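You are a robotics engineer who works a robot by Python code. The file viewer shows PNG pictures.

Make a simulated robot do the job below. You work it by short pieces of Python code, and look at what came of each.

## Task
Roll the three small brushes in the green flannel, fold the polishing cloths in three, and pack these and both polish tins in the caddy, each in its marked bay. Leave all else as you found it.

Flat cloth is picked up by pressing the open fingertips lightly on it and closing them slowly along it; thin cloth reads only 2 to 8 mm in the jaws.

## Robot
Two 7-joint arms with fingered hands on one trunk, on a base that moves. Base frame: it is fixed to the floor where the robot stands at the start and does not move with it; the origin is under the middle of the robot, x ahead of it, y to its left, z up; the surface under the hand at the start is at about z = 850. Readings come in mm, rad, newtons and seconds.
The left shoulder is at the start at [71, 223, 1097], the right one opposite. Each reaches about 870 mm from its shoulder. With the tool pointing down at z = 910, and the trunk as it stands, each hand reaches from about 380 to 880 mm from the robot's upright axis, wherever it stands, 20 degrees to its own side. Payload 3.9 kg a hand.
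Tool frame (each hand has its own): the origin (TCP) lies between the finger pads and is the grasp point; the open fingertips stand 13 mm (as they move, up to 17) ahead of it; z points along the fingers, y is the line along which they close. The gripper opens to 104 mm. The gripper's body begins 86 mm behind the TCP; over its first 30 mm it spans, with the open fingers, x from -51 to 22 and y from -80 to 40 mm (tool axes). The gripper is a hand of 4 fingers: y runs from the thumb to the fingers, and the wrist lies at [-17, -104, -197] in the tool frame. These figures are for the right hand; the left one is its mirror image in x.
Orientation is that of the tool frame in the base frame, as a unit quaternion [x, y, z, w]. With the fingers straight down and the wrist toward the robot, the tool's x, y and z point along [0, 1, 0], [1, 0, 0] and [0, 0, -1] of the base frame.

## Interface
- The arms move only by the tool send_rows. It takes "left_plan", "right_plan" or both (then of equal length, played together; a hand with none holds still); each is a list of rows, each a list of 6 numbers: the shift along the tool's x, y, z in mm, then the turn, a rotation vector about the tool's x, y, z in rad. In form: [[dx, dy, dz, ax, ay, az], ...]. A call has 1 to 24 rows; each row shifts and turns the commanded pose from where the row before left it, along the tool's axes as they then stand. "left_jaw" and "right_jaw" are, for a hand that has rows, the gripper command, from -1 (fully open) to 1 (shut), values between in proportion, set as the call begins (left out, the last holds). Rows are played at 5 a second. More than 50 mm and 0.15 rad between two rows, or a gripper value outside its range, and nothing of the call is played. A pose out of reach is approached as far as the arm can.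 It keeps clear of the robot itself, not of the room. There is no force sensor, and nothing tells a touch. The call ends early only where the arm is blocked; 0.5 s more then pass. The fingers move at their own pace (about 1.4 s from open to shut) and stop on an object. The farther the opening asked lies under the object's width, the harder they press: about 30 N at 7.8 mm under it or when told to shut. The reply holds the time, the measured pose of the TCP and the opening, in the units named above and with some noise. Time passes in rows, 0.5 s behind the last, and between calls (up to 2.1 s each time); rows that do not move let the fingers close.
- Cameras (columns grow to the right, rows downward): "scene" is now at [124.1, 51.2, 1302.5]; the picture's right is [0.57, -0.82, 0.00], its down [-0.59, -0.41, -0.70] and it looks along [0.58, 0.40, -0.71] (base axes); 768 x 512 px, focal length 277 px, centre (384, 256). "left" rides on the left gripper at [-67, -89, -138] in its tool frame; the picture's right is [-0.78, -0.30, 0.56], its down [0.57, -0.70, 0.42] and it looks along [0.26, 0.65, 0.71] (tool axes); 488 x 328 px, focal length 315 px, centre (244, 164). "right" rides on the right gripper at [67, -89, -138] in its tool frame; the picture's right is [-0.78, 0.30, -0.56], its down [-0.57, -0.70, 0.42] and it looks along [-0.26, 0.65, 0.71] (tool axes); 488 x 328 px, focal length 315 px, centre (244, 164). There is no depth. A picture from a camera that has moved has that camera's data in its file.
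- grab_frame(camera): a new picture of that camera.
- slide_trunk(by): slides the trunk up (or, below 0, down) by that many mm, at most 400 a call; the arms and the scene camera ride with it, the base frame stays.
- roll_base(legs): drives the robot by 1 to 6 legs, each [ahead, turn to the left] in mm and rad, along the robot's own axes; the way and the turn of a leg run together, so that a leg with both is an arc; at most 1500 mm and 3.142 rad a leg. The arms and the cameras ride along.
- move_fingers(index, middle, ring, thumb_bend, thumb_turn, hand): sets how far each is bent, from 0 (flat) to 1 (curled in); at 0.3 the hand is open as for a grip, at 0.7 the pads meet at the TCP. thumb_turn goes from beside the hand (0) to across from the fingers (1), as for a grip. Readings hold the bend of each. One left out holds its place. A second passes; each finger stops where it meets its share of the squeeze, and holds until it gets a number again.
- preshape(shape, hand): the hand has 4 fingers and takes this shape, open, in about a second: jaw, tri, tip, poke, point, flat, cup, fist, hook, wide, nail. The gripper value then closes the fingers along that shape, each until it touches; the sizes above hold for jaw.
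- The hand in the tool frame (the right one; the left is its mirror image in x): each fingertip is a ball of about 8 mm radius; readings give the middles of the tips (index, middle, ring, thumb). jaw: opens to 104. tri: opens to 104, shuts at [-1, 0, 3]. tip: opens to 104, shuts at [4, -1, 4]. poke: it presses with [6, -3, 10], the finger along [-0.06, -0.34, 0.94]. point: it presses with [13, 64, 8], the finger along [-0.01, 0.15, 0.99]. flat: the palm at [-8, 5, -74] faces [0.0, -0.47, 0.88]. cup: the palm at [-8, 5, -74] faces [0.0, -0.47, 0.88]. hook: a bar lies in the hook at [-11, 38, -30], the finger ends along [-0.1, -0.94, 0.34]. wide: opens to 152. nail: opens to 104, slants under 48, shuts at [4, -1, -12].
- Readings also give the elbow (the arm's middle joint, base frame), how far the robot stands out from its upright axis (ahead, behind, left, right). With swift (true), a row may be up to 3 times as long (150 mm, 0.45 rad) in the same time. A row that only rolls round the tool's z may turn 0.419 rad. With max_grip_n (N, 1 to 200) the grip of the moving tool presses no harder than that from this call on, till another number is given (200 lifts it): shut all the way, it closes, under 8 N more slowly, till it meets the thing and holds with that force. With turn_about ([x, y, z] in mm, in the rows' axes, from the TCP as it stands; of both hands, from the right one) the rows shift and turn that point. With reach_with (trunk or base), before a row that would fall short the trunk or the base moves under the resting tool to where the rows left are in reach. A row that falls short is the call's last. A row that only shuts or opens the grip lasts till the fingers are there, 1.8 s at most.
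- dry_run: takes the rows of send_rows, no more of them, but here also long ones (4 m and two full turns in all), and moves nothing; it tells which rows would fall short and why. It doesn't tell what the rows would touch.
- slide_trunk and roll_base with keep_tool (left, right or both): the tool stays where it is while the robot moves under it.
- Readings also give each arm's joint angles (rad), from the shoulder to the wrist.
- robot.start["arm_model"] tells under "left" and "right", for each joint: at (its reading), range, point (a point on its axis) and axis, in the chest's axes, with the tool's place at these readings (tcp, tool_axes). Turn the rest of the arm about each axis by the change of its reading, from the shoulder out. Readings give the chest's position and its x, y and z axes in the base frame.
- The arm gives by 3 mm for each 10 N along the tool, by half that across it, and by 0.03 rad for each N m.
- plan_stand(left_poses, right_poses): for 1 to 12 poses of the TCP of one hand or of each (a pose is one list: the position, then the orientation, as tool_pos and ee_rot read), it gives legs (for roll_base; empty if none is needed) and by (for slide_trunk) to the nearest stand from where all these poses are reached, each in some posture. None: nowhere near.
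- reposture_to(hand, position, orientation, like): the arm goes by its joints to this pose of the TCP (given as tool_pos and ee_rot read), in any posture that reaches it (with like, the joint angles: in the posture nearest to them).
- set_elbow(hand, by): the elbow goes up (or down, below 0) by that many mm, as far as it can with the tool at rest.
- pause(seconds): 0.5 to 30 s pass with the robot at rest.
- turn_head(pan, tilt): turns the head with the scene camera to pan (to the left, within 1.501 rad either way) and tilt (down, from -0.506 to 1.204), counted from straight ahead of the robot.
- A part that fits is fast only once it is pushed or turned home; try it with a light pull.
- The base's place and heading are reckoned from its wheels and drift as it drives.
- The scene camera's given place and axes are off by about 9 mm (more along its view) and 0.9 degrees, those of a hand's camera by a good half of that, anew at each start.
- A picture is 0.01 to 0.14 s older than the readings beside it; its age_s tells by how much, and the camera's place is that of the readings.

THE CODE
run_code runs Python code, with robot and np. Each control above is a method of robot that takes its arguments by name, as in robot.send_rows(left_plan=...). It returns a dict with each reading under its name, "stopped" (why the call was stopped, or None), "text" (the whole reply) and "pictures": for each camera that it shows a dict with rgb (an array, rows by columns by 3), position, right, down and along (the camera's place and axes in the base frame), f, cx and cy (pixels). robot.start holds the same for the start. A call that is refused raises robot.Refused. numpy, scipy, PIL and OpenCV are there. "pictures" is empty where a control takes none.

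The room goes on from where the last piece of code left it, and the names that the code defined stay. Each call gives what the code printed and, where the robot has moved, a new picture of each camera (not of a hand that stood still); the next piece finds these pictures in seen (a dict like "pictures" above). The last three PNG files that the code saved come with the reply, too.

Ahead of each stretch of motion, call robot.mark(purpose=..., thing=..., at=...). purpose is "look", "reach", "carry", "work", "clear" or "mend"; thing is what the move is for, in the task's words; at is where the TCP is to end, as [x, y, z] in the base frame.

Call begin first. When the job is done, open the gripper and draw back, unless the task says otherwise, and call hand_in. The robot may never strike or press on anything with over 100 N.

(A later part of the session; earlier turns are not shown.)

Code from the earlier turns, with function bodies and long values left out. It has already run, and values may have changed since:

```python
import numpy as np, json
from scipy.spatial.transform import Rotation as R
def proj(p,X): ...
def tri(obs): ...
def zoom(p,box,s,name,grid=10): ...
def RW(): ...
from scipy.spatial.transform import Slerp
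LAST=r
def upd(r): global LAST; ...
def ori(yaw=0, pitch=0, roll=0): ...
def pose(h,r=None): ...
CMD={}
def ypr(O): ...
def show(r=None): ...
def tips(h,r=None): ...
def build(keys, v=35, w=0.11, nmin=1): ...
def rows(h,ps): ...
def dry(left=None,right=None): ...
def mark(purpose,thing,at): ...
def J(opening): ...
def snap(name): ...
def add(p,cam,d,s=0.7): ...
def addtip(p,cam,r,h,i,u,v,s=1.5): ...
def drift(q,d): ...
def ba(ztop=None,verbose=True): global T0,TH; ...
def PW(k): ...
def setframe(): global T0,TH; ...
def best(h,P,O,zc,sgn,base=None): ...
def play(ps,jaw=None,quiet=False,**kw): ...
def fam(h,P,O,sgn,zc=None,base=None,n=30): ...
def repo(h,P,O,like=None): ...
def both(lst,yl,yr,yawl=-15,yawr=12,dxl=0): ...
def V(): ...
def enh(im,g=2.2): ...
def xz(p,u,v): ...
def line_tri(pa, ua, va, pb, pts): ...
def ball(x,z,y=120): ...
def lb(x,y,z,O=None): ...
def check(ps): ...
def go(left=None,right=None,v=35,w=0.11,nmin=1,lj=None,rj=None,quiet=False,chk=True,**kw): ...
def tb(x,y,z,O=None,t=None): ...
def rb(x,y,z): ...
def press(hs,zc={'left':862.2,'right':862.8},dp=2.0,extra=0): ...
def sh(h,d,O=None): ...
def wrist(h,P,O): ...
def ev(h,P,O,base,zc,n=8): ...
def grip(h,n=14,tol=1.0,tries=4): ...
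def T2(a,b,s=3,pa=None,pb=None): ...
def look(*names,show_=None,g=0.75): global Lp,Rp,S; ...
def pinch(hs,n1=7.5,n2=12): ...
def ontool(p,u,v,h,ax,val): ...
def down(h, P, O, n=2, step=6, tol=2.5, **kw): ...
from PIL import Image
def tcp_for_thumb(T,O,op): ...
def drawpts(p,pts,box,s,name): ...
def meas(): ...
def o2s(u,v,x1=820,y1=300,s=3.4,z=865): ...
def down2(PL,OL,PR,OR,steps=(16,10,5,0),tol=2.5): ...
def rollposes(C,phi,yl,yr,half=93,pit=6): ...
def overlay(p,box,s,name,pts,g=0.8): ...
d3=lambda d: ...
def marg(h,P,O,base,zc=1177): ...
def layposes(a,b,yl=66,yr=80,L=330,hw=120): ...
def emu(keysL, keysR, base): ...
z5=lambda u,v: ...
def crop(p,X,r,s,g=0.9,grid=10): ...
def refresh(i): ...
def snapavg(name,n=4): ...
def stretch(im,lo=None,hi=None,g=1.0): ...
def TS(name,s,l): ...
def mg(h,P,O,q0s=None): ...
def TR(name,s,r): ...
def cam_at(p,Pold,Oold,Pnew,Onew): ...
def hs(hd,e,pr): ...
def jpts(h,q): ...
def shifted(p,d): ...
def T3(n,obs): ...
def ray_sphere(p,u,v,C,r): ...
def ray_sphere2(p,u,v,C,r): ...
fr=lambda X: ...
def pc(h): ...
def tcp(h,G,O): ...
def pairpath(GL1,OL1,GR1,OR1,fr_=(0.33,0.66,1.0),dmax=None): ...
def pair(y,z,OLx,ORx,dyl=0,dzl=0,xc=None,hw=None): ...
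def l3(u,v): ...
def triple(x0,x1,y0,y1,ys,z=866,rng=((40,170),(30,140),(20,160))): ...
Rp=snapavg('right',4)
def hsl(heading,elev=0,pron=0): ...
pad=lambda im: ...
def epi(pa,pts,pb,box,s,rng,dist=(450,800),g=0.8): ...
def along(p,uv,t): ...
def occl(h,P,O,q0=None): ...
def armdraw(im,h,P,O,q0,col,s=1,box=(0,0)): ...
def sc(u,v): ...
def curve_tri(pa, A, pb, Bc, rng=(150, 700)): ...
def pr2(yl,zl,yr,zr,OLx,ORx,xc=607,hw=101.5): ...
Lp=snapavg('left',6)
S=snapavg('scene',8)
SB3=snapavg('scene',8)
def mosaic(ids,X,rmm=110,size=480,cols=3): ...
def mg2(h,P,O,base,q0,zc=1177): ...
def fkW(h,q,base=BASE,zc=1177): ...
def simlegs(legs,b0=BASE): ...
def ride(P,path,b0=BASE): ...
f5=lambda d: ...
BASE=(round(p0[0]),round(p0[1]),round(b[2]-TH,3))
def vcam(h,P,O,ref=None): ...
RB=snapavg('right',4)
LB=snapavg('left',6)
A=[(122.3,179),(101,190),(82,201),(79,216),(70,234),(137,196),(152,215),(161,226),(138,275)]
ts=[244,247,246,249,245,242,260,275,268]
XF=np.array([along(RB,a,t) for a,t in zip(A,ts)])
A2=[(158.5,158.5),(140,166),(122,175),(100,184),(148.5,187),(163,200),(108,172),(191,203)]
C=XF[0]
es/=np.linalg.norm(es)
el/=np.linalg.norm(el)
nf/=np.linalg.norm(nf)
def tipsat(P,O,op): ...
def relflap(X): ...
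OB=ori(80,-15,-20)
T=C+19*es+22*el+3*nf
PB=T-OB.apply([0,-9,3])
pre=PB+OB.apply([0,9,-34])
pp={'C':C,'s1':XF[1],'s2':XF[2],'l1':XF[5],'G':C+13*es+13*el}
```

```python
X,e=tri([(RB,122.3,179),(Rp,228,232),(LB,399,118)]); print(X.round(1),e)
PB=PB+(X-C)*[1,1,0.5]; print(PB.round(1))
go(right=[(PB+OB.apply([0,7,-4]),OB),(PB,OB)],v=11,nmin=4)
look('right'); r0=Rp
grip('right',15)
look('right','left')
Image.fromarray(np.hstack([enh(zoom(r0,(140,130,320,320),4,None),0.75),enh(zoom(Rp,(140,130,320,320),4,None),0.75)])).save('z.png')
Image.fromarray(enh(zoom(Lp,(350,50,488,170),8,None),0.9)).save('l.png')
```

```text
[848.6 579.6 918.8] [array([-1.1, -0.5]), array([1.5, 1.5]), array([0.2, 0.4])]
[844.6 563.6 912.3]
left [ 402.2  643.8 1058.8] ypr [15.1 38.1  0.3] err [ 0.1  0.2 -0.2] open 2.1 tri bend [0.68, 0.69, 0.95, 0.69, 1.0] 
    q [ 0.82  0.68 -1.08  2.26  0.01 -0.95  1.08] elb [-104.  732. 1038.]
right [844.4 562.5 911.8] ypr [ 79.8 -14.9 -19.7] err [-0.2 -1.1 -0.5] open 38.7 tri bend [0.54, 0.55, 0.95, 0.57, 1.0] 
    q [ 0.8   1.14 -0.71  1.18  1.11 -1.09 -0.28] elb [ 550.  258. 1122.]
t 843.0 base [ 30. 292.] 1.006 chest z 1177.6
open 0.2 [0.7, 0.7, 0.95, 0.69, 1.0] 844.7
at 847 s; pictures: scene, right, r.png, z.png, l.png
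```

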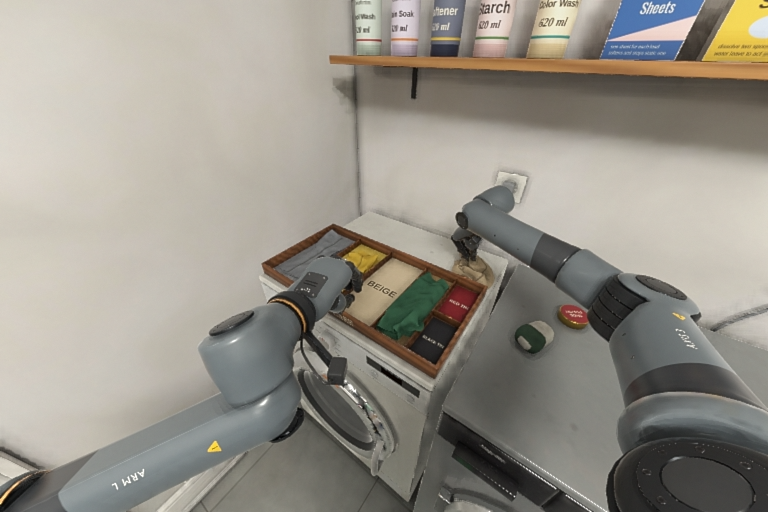

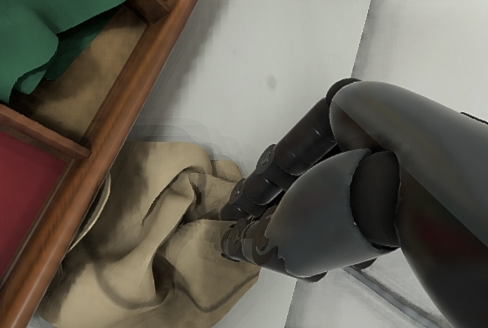

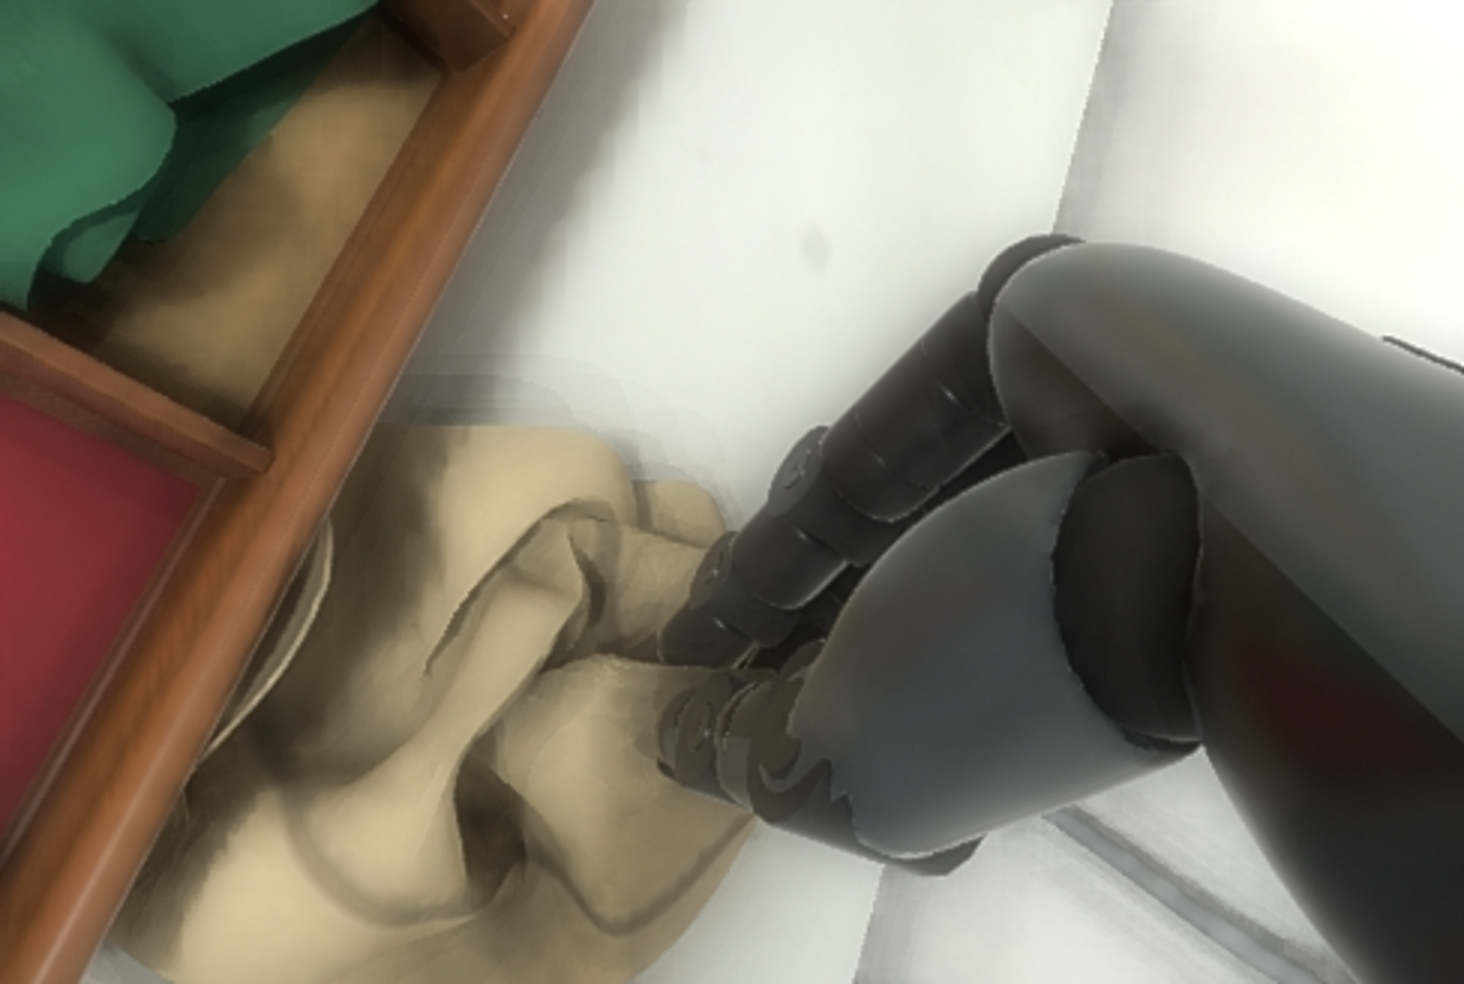

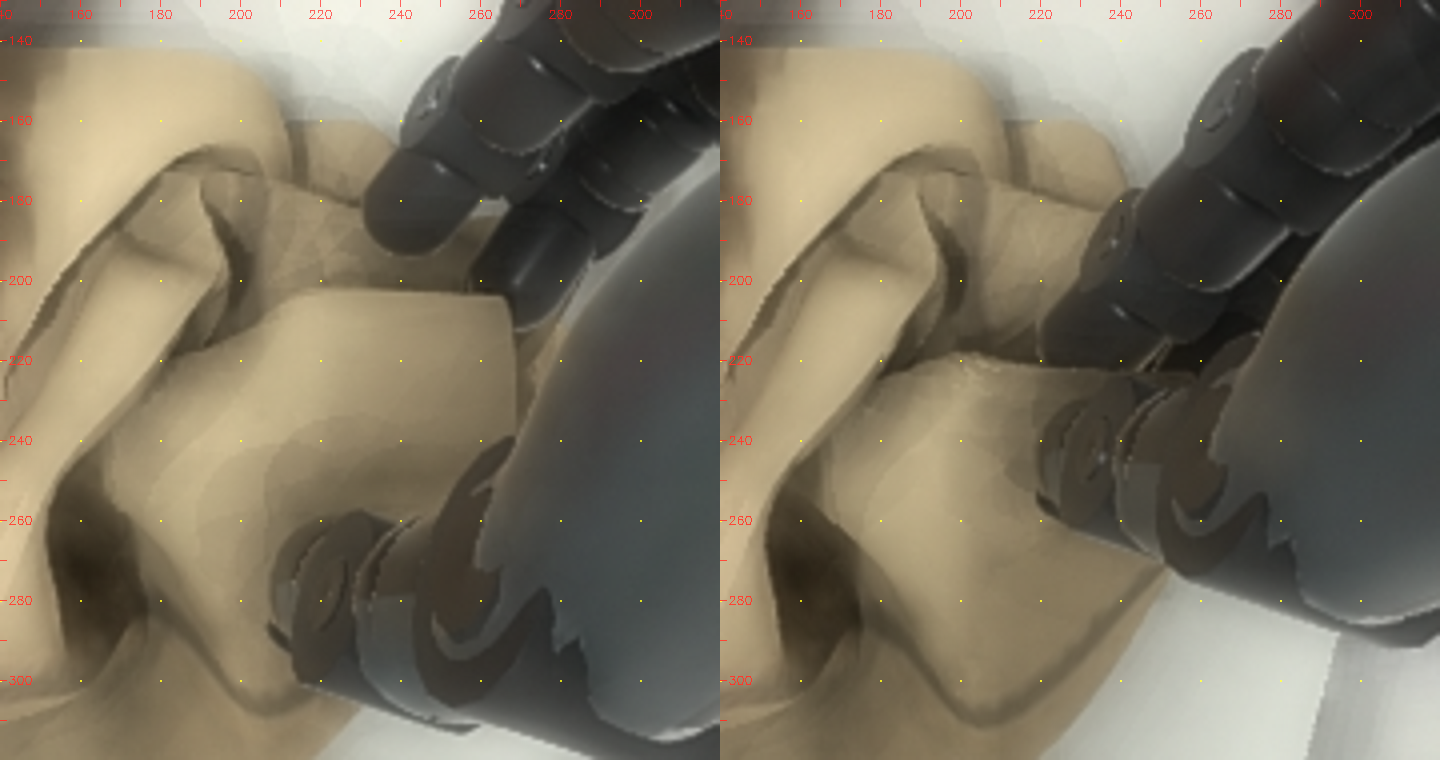

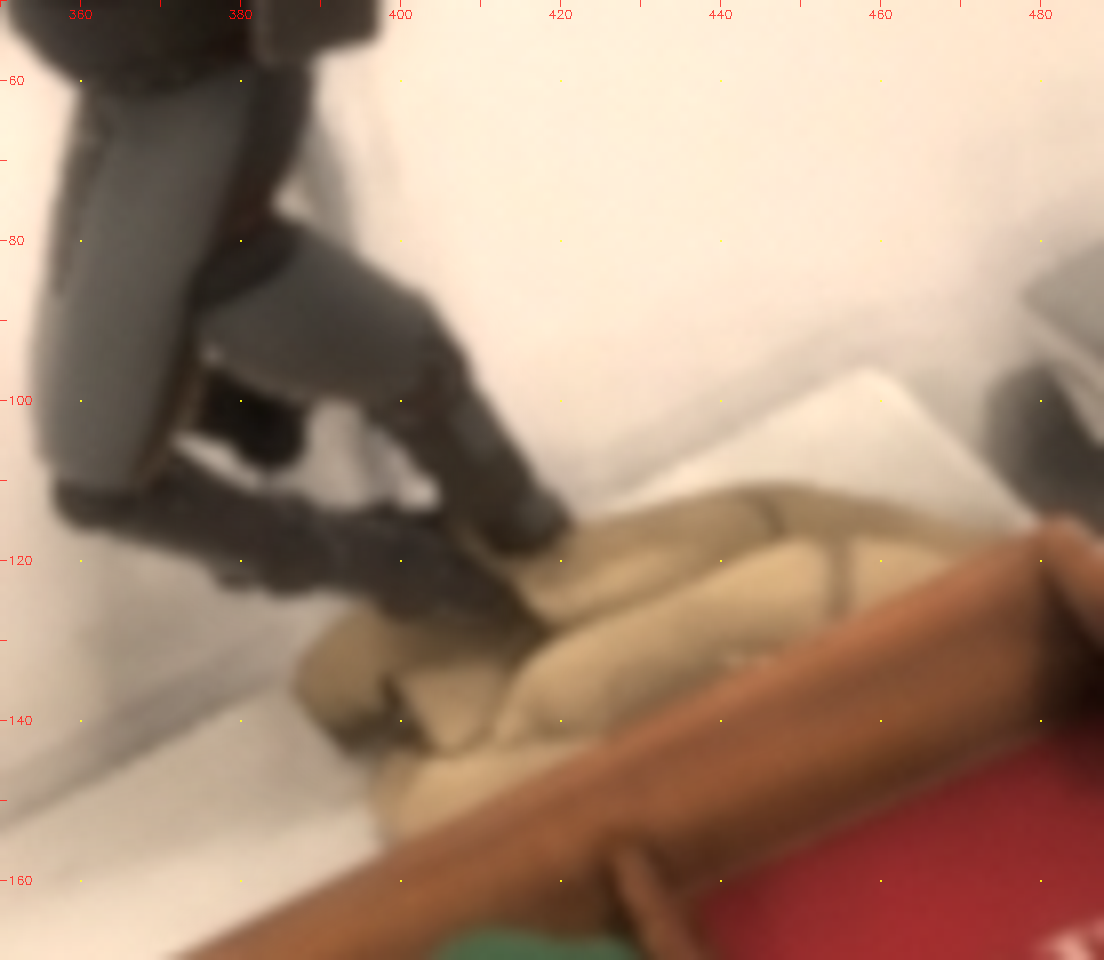

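```python
kr=[(np.array([836,566,990.]),ori(80,-4,-12)),(np.array([785,580,1160.]),ori(80,28,-3)),(np.array([730,603,1285.]),ori(80,42)),(np.array([590,655,1305.]),ori(80,42))]
PL,OL=CMD['left']; OLr=hsl(-33,8,25); sl=Slerp([0,1],R.concatenate([OL,OLr])); PLr=np.array([419,768,1078.])
kl=[(PL+(PLr-PL)*f,sl(f)) for f in (0.15,0.45,0.75,1.0)]
for Pk,Ok in kr: print((Pk+Ok.apply([-17,-104,-197])).round(),(Pk+Ok.apply([-30,45,-100])).round(),(Pk+Ok.apply([67,-89,-138])).round())
dry(kl,kr)
```

```text
[ 795.  482. 1193.] [ 854.  615. 1091.] [ 728.  505. 1117.]
[ 763.  397. 1286.] [ 808.  569. 1271.] [ 690.  451. 1236.]
[ 710.  394. 1362.] [ 754.  565. 1389.] [ 636.  459. 1328.]
[ 570.  446. 1382.] [ 614.  617. 1409.] [ 496.  511. 1348.]
every row is in reach
at 847 s; pictures: scene
```

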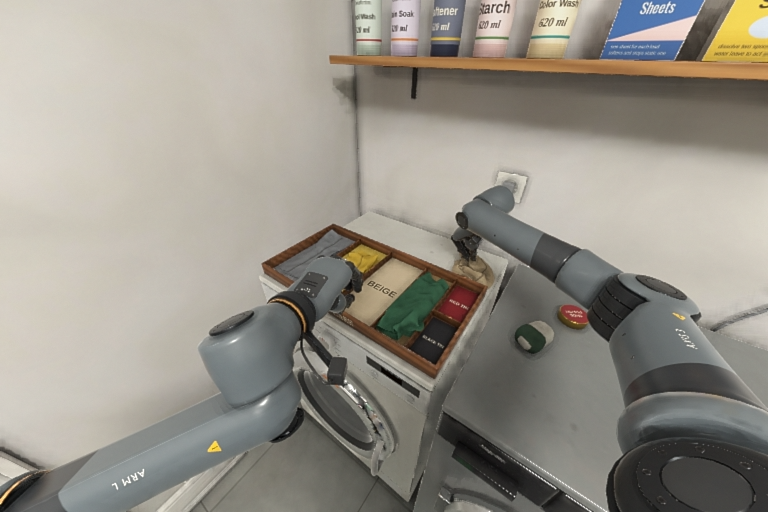

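```python
kr=[(np.array([834,566,990.]),ori(80,-4,-12)),(np.array([772,580,1160.]),ori(80,28,-3)),(np.array([715,603,1285.]),ori(80,42)),(np.array([590,655,1305.]),ori(80,42))]
mark('carry','beige polishing cloth',kr[-1][0])
go(left=kl,right=kr,v=24,lj=J(24))
```

```text
left [ 417.3  767.3 1079.5] ypr [-49.6 108.6 -64. ] err [-1.7 -0.7  1.5] open 22.6 tri bend [0.61, 0.6, 0.95, 0.61, 1.0] 
    q [ 0.54  0.54 -0.78  1.7   0.6   0.27  1.48] elb [-116.  681.  969.]
right [ 589.9  655.  1303.2] ypr [80.3 42.   0. ] err [-0.1 -0.  -1.8] open 0.2 tri bend [0.7, 0.71, 1.0, 0.7, 1.0] 
    q [ 0.16  2.    0.18  2.06  1.57 -0.32  0.55] elb [ 495.  113. 1306.]
t 852.3 base [ 30. 292.] 1.006 chest z 1176.3
at 852 s; pictures: scene, right, left
```

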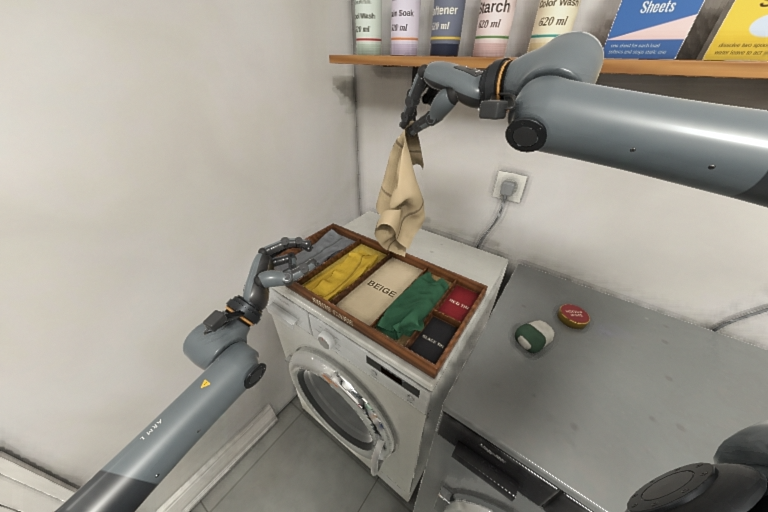

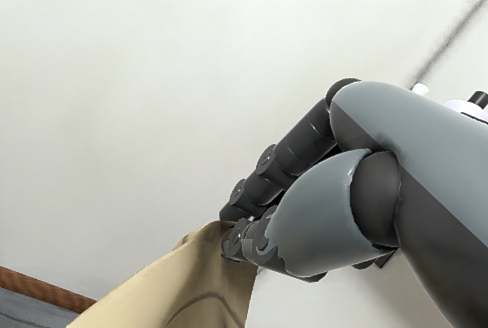

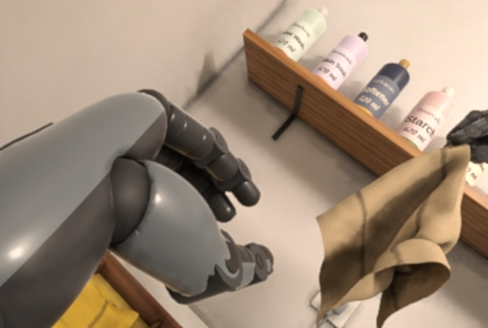

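```python
look('scene','left','right')
Image.fromarray(enh(zoom(S,(330,100,530,340),5,None),0.85)).save('s.png')
```

```text
at 855 s; pictures: l.png, r.png, s.png
```

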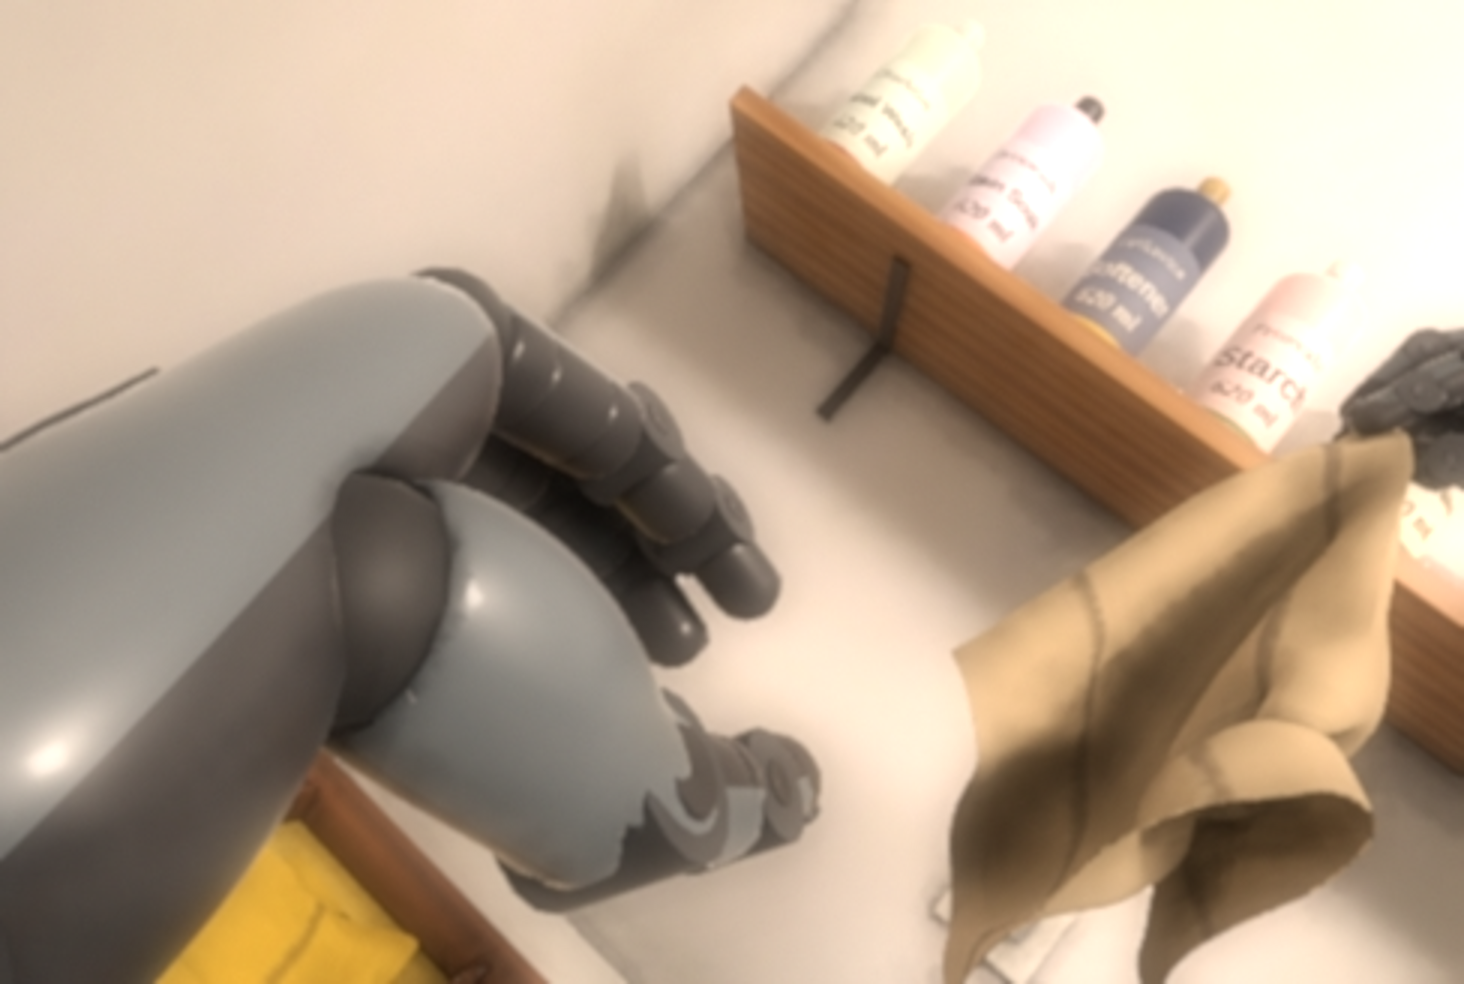

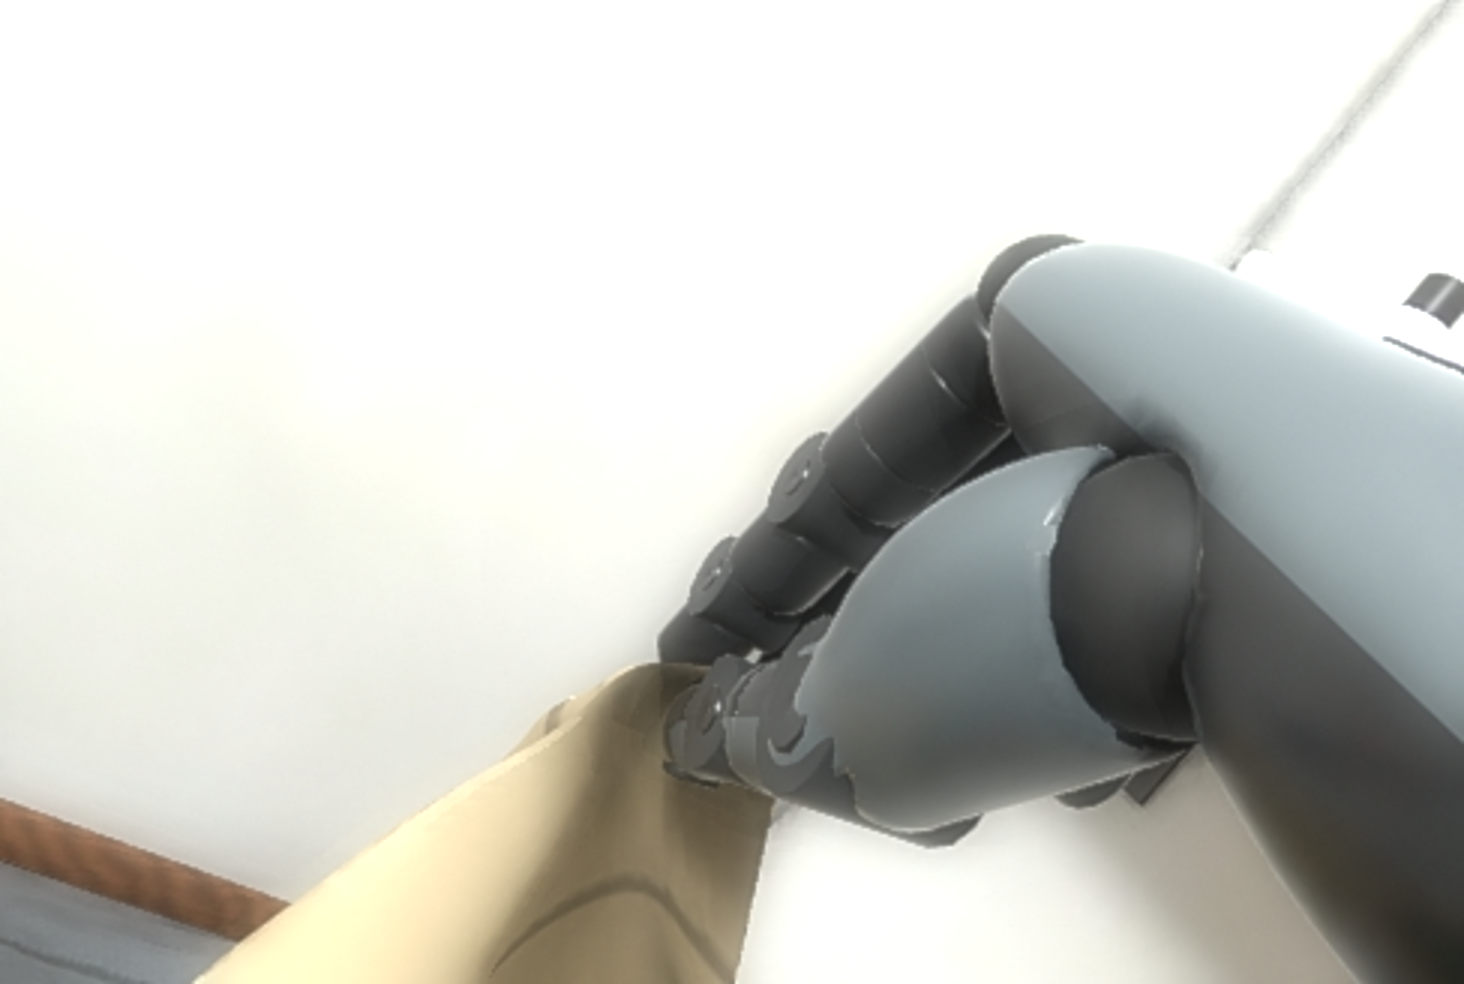

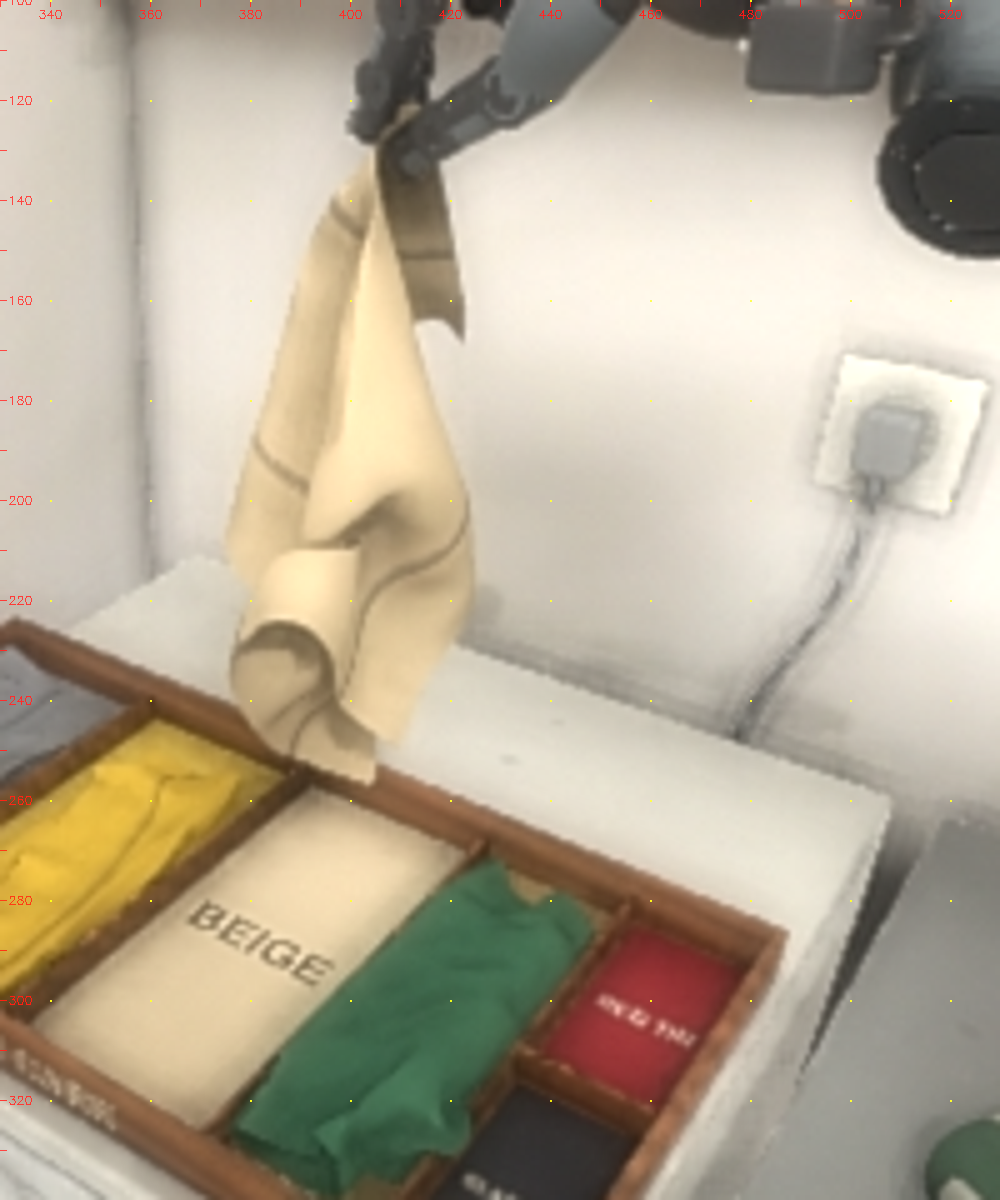

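```python
SH=snapavg('scene',8); LH=snapavg('left',8); RH=snapavg('right',4)
Image.fromarray(stretch(zoom(SH,(375,100,445,180),14,None,grid=5),10,220,0.8)).save('s.png')
Image.fromarray(stretch(zoom(LH,(410,105,488,195),13,None,grid=5),10,200,0.8)).save('l.png')
Image.fromarray(stretch(zoom(RH,(150,190,290,300),9,None,grid=5),10,220,0.7)).save('r.png')
print(LAST['right_fingertips'])
for k,t in zip('imrt',LAST['right_fingertips']):
    X=pose('right')[0]+pose('right')[1].apply(t); print(k,X.round(),proj(SH,X).round(1),proj(LH,X).round(1))
```

```text
[[7.7, 4.0, 4.5], [-10.3, 1.6, 3.3], [-30.3, -4.2, -64.4], [-1.2, -8.8, 3.9]]
i [ 583.  662. 1303.] [404.9 126.2] [459.4 140.1]
m [ 601.  657. 1302.] [412.7 125.6] [454.6 148.1]
r [ 612.  604. 1348.] [446.6  97.4] [511.  149.2]
t [ 590.  651. 1294.] [412.2 131.5] [460.5 153.5]
at 855 s; pictures: s.png, l.png, r.png
```

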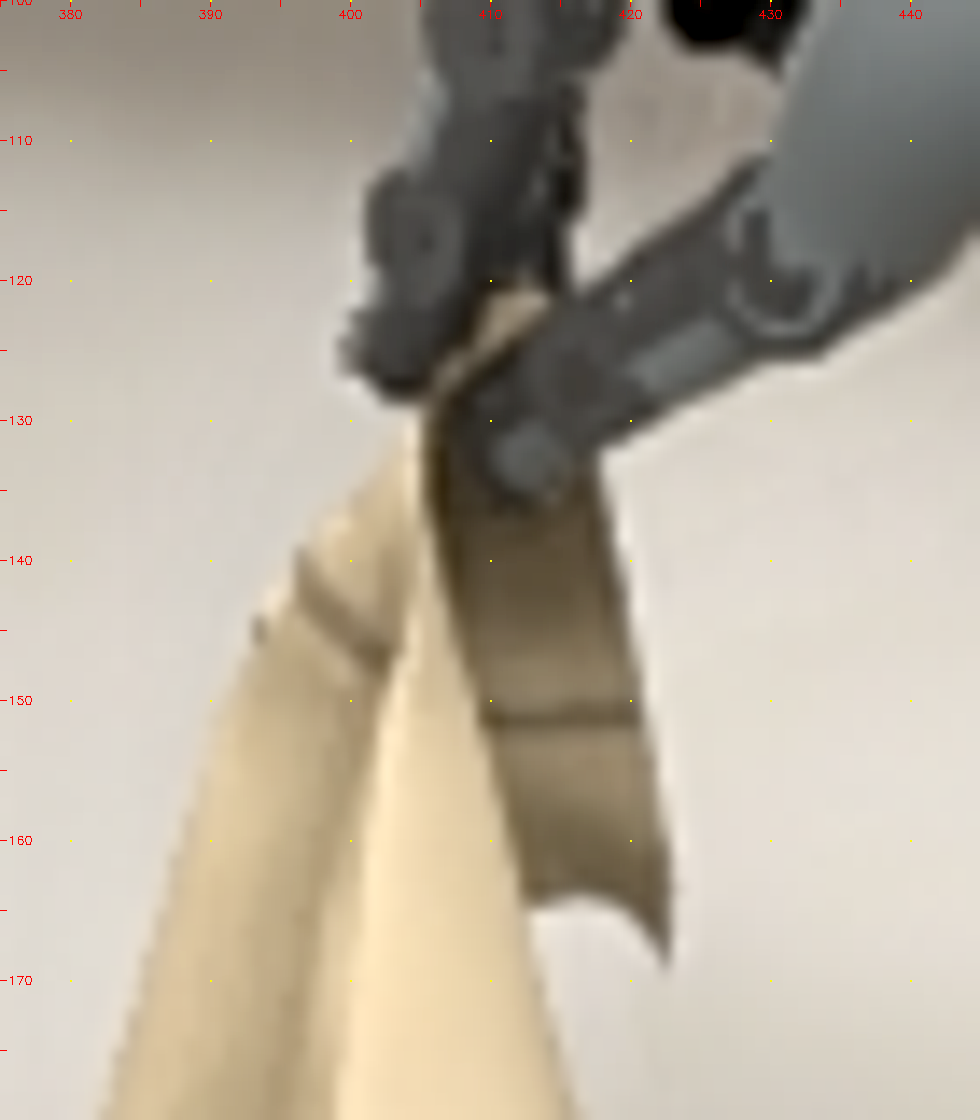

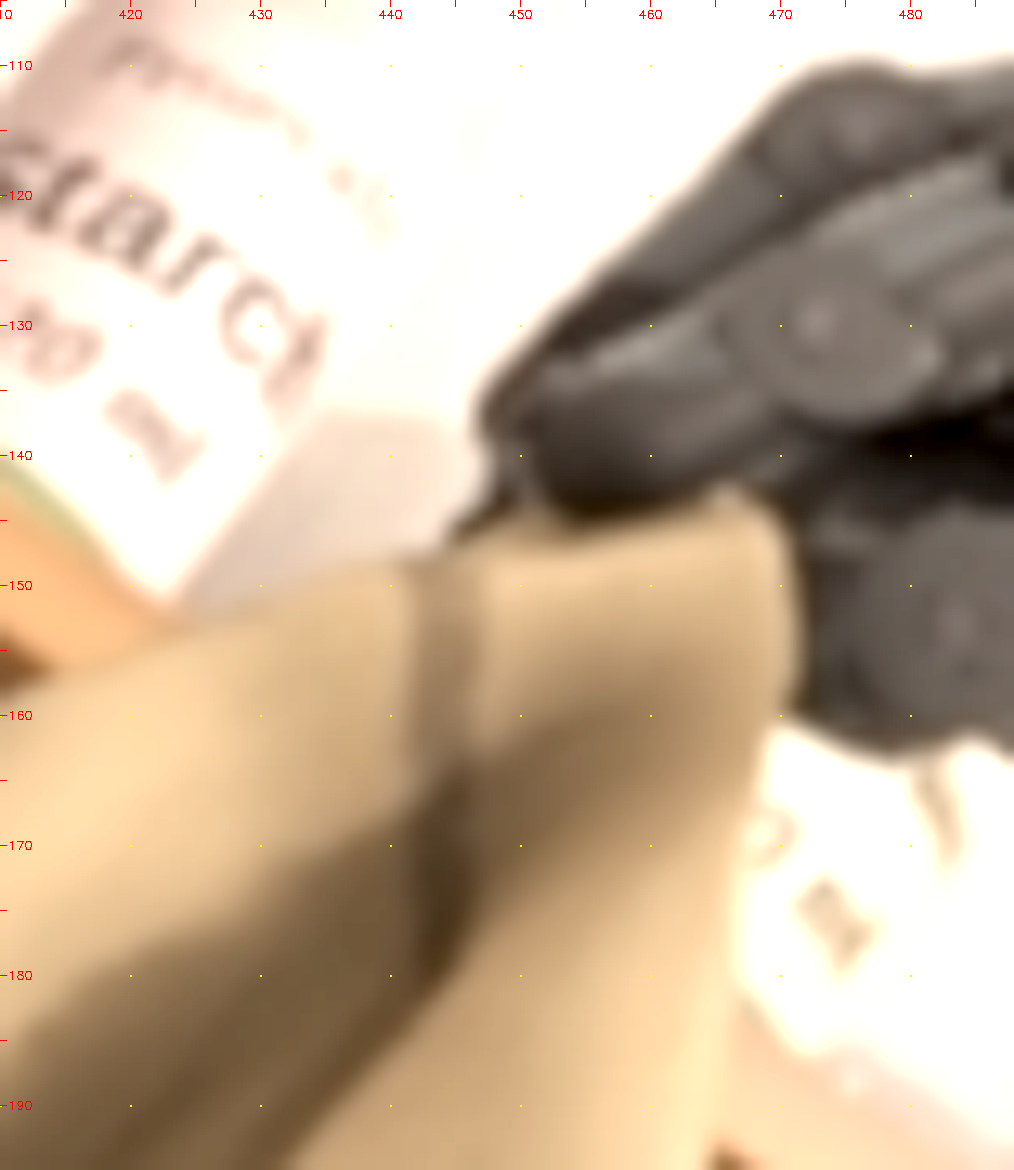

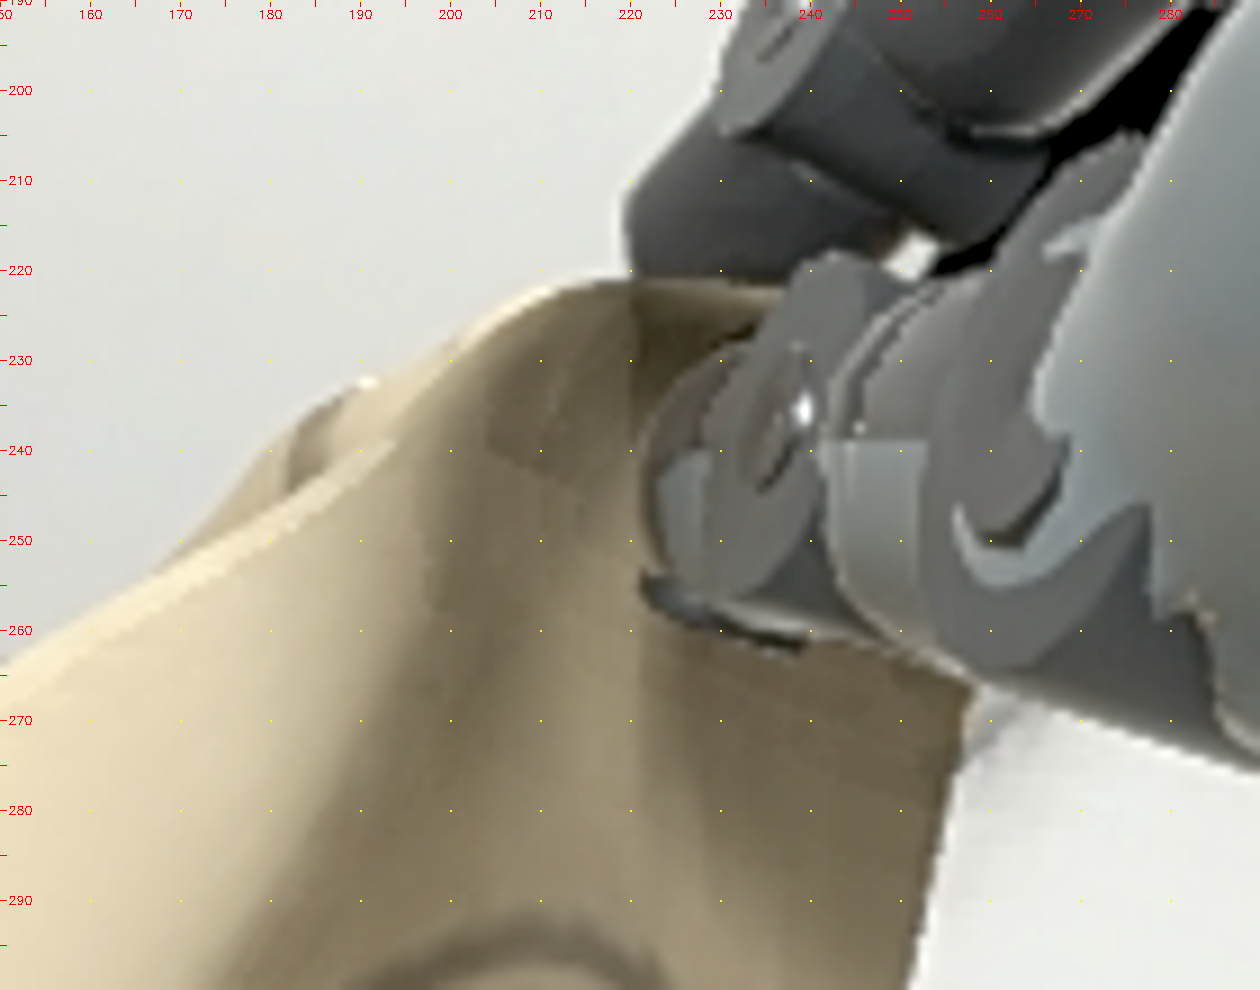

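```python
Pm,Om=pose('right'); inT=lambda X:Om.inv().apply(X-Pm)
ft=np.array(LAST['right_fingertips'])
cI=Pm+Om.apply((ft[0]+ft[3])/2); cM=Pm+Om.apply((ft[1]+ft[3])/2)
print(proj(RH,cI),proj(RH,cM),proj(SH,cI),proj(SH,cM),proj(LH,cI),proj(LH,cM))
E=curve_tri(RH,[(237,222.5),(228,222),(218,221.5),(208,224),(195,237),(175,253)],SH,[(413,121),(409,125),(406,128),(405,132),(405,140),(404,146),(402,155),(400,168)],rng=(130,230))
print(inT(E).round(1))
E2=curve_tri(RH,[(237,222.5),(228,222),(218,221.5),(208,224),(195,237),(175,253)],LH,[(460,144),(466,143),(470,146),(471.5,153),(469,162),(467,175),(464,195)],rng=(130,230))
print(inT(E2).round(1))
Image.fromarray(stretch(zoom(SH,(360,120,440,270),8,None,grid=5),60,235,1.0)).save('s.png')
Image.fromarray(stretch(zoom(LH,(300,130,488,328),6,None,grid=10),20,220,0.8)).save('l.png')
```

```text
[236.96815995 233.01374911] [249.6248887 242.8515334] [408.5753903  128.88878313] [412.47429467 128.52556389] [459.98869735 146.83968592] [457.52232788 150.75111627]
(237, 222.5) [ 581.7  654.9 1304.2] 0.0
(228, 222) [ 578.   656.2 1301.5] 0.1
(218, 221.5) [ 571.5  653.4 1299.9] 0.1
(208, 224) [ 566.7  651.2 1296.9] 0.0
(195, 237) [ 564.5  649.5 1288.4] 0.1
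(175, 253) [ 560.4  647.8 1276.9] 0.1
[[  8.1  -0.5  -1.7]
 [ 12.   -1.8   0.8]
 [ 17.9  -5.7  -0.7]
 [ 22.3  -9.9  -0.4]
 [ 24.1 -17.2   4.5]
 [ 27.9 -26.6  11.4]]
(237, 222.5) [ 582.2  655.7 1303.9] 0.5
(228, 222) [ 578.2  656.6 1301.3] 0.4
(218, 221.5) [ 574.   658.  1298.3] 0.4
(208, 224) [ 571.9  661.4 1293.2] 0.1
(195, 237) [ 565.1  650.7 1287.8] 0.3
(175, 253) [ 560.8  648.6 1276.5] 0.3
[[  7.7   0.   -0.9]
 [ 11.8  -1.5   1.2]
 [ 16.3  -3.1   3.8]
 [ 18.9  -4.3   9.6]
 [ 23.7 -16.6   5.8]
 [ 27.7 -26.3  12.3]]
at 855 s; pictures: s.png, l.png
```

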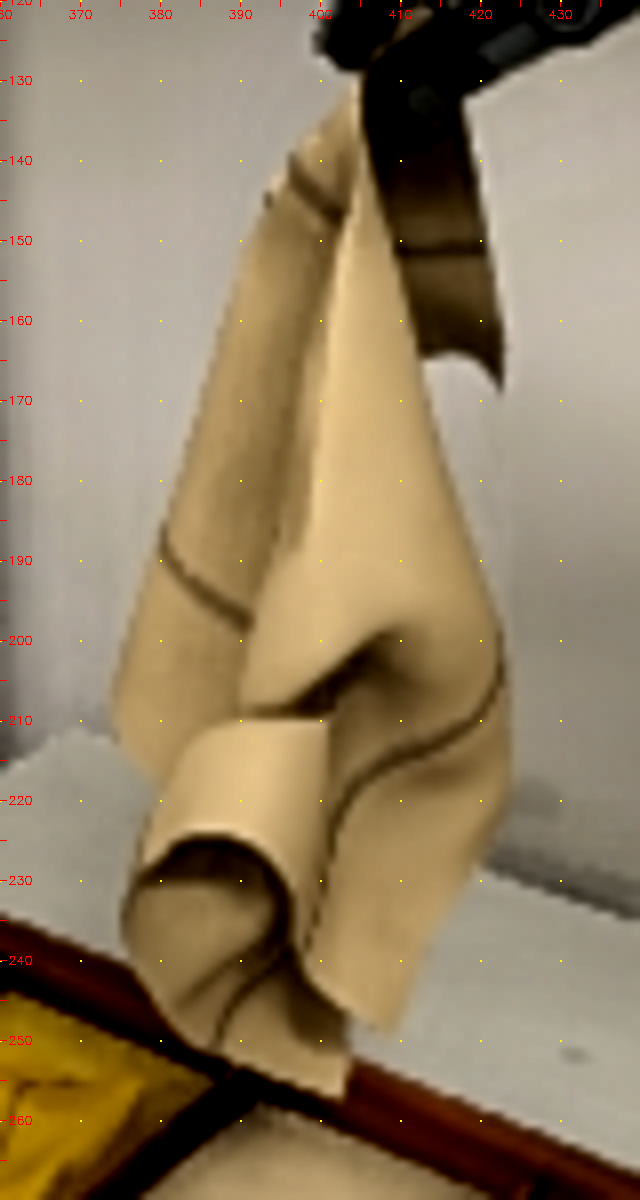

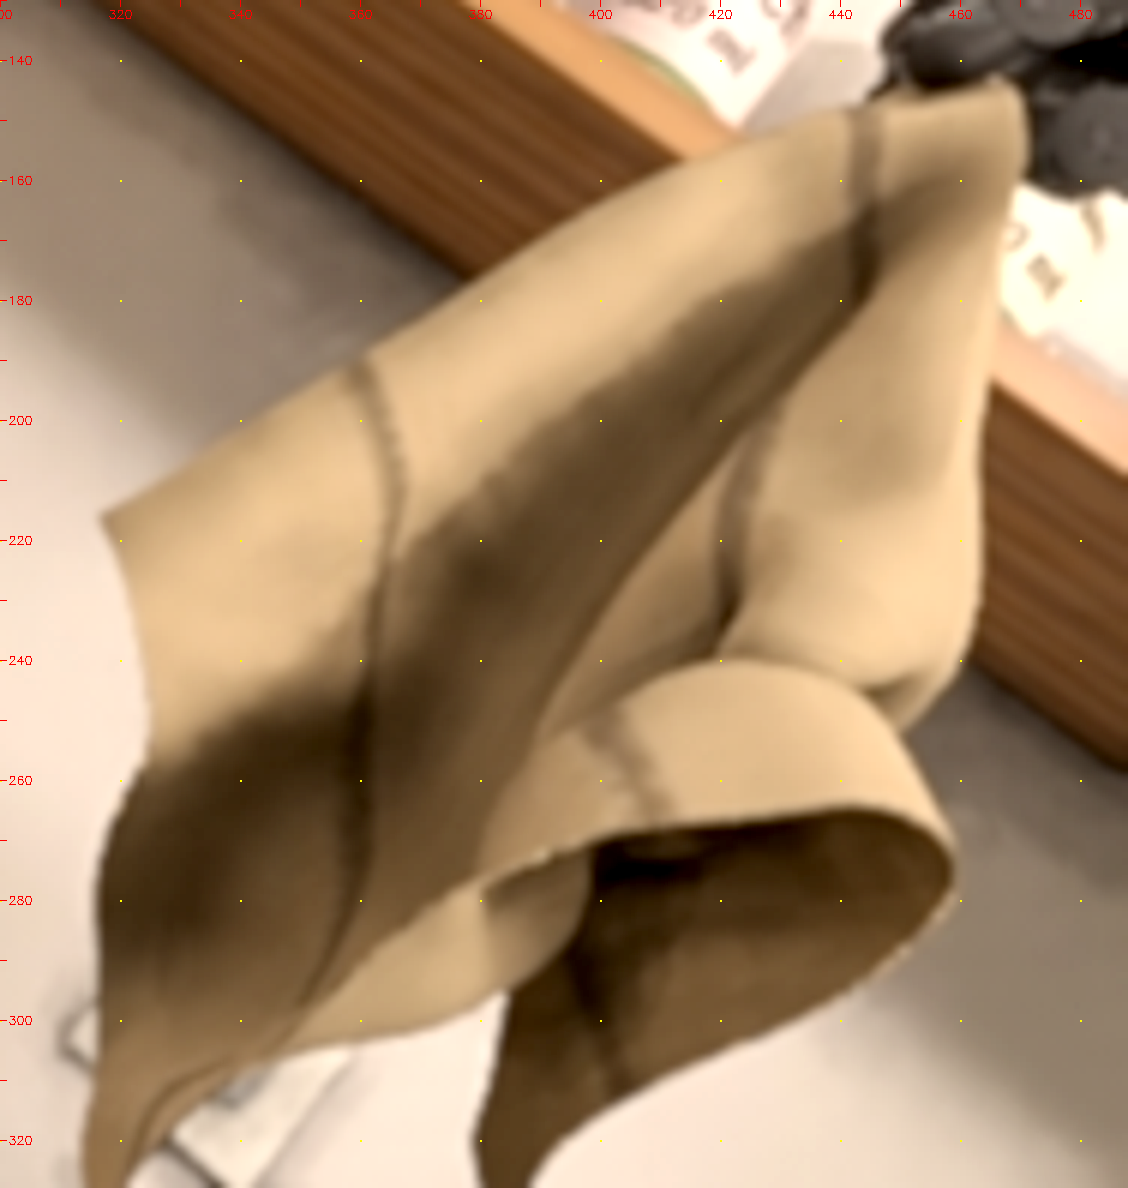

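```python
mark('mend','beige polishing cloth',CMD['right'][0])
r=upd(robot.move_fingers(middle=0.6,hand='right')); show(); print(LAST['right_fingertips'])
look('scene','left','right')
Image.fromarray(enh(zoom(S,(330,100,530,340),5,None),0.85)).save('s.png')
```

```text
left [ 417.5  767.5 1079.1] ypr [-49.1 108.2 -64. ] err [-1.5 -0.5  1.1] open 22.6 tri bend [0.61, 0.6, 0.95, 0.61, 1.0] 
    q [ 0.54  0.53 -0.79  1.7   0.6   0.27  1.48] elb [-116.  681.  969.]
right [ 590.   655.3 1303.4] ypr [80.2 42.  -0. ] err [ 0.   0.3 -1.6] open 0.2 fingers bend [0.68, 0.62, 1.0, 0.7, 1.0] 
    q [ 0.16  2.    0.18  2.06  1.57 -0.32  0.55] elb [ 495.  113. 1306.]
t 855.9 base [ 30. 292.] 1.006 chest z 1176.3
[[6.6, 6.8, 4.7], [-11.2, 17.7, 3.7], [-30.3, -4.2, -64.4], [-3.1, -4.4, 3.2]]
at 858 s; pictures: scene, l.png, r.png, s.png
```

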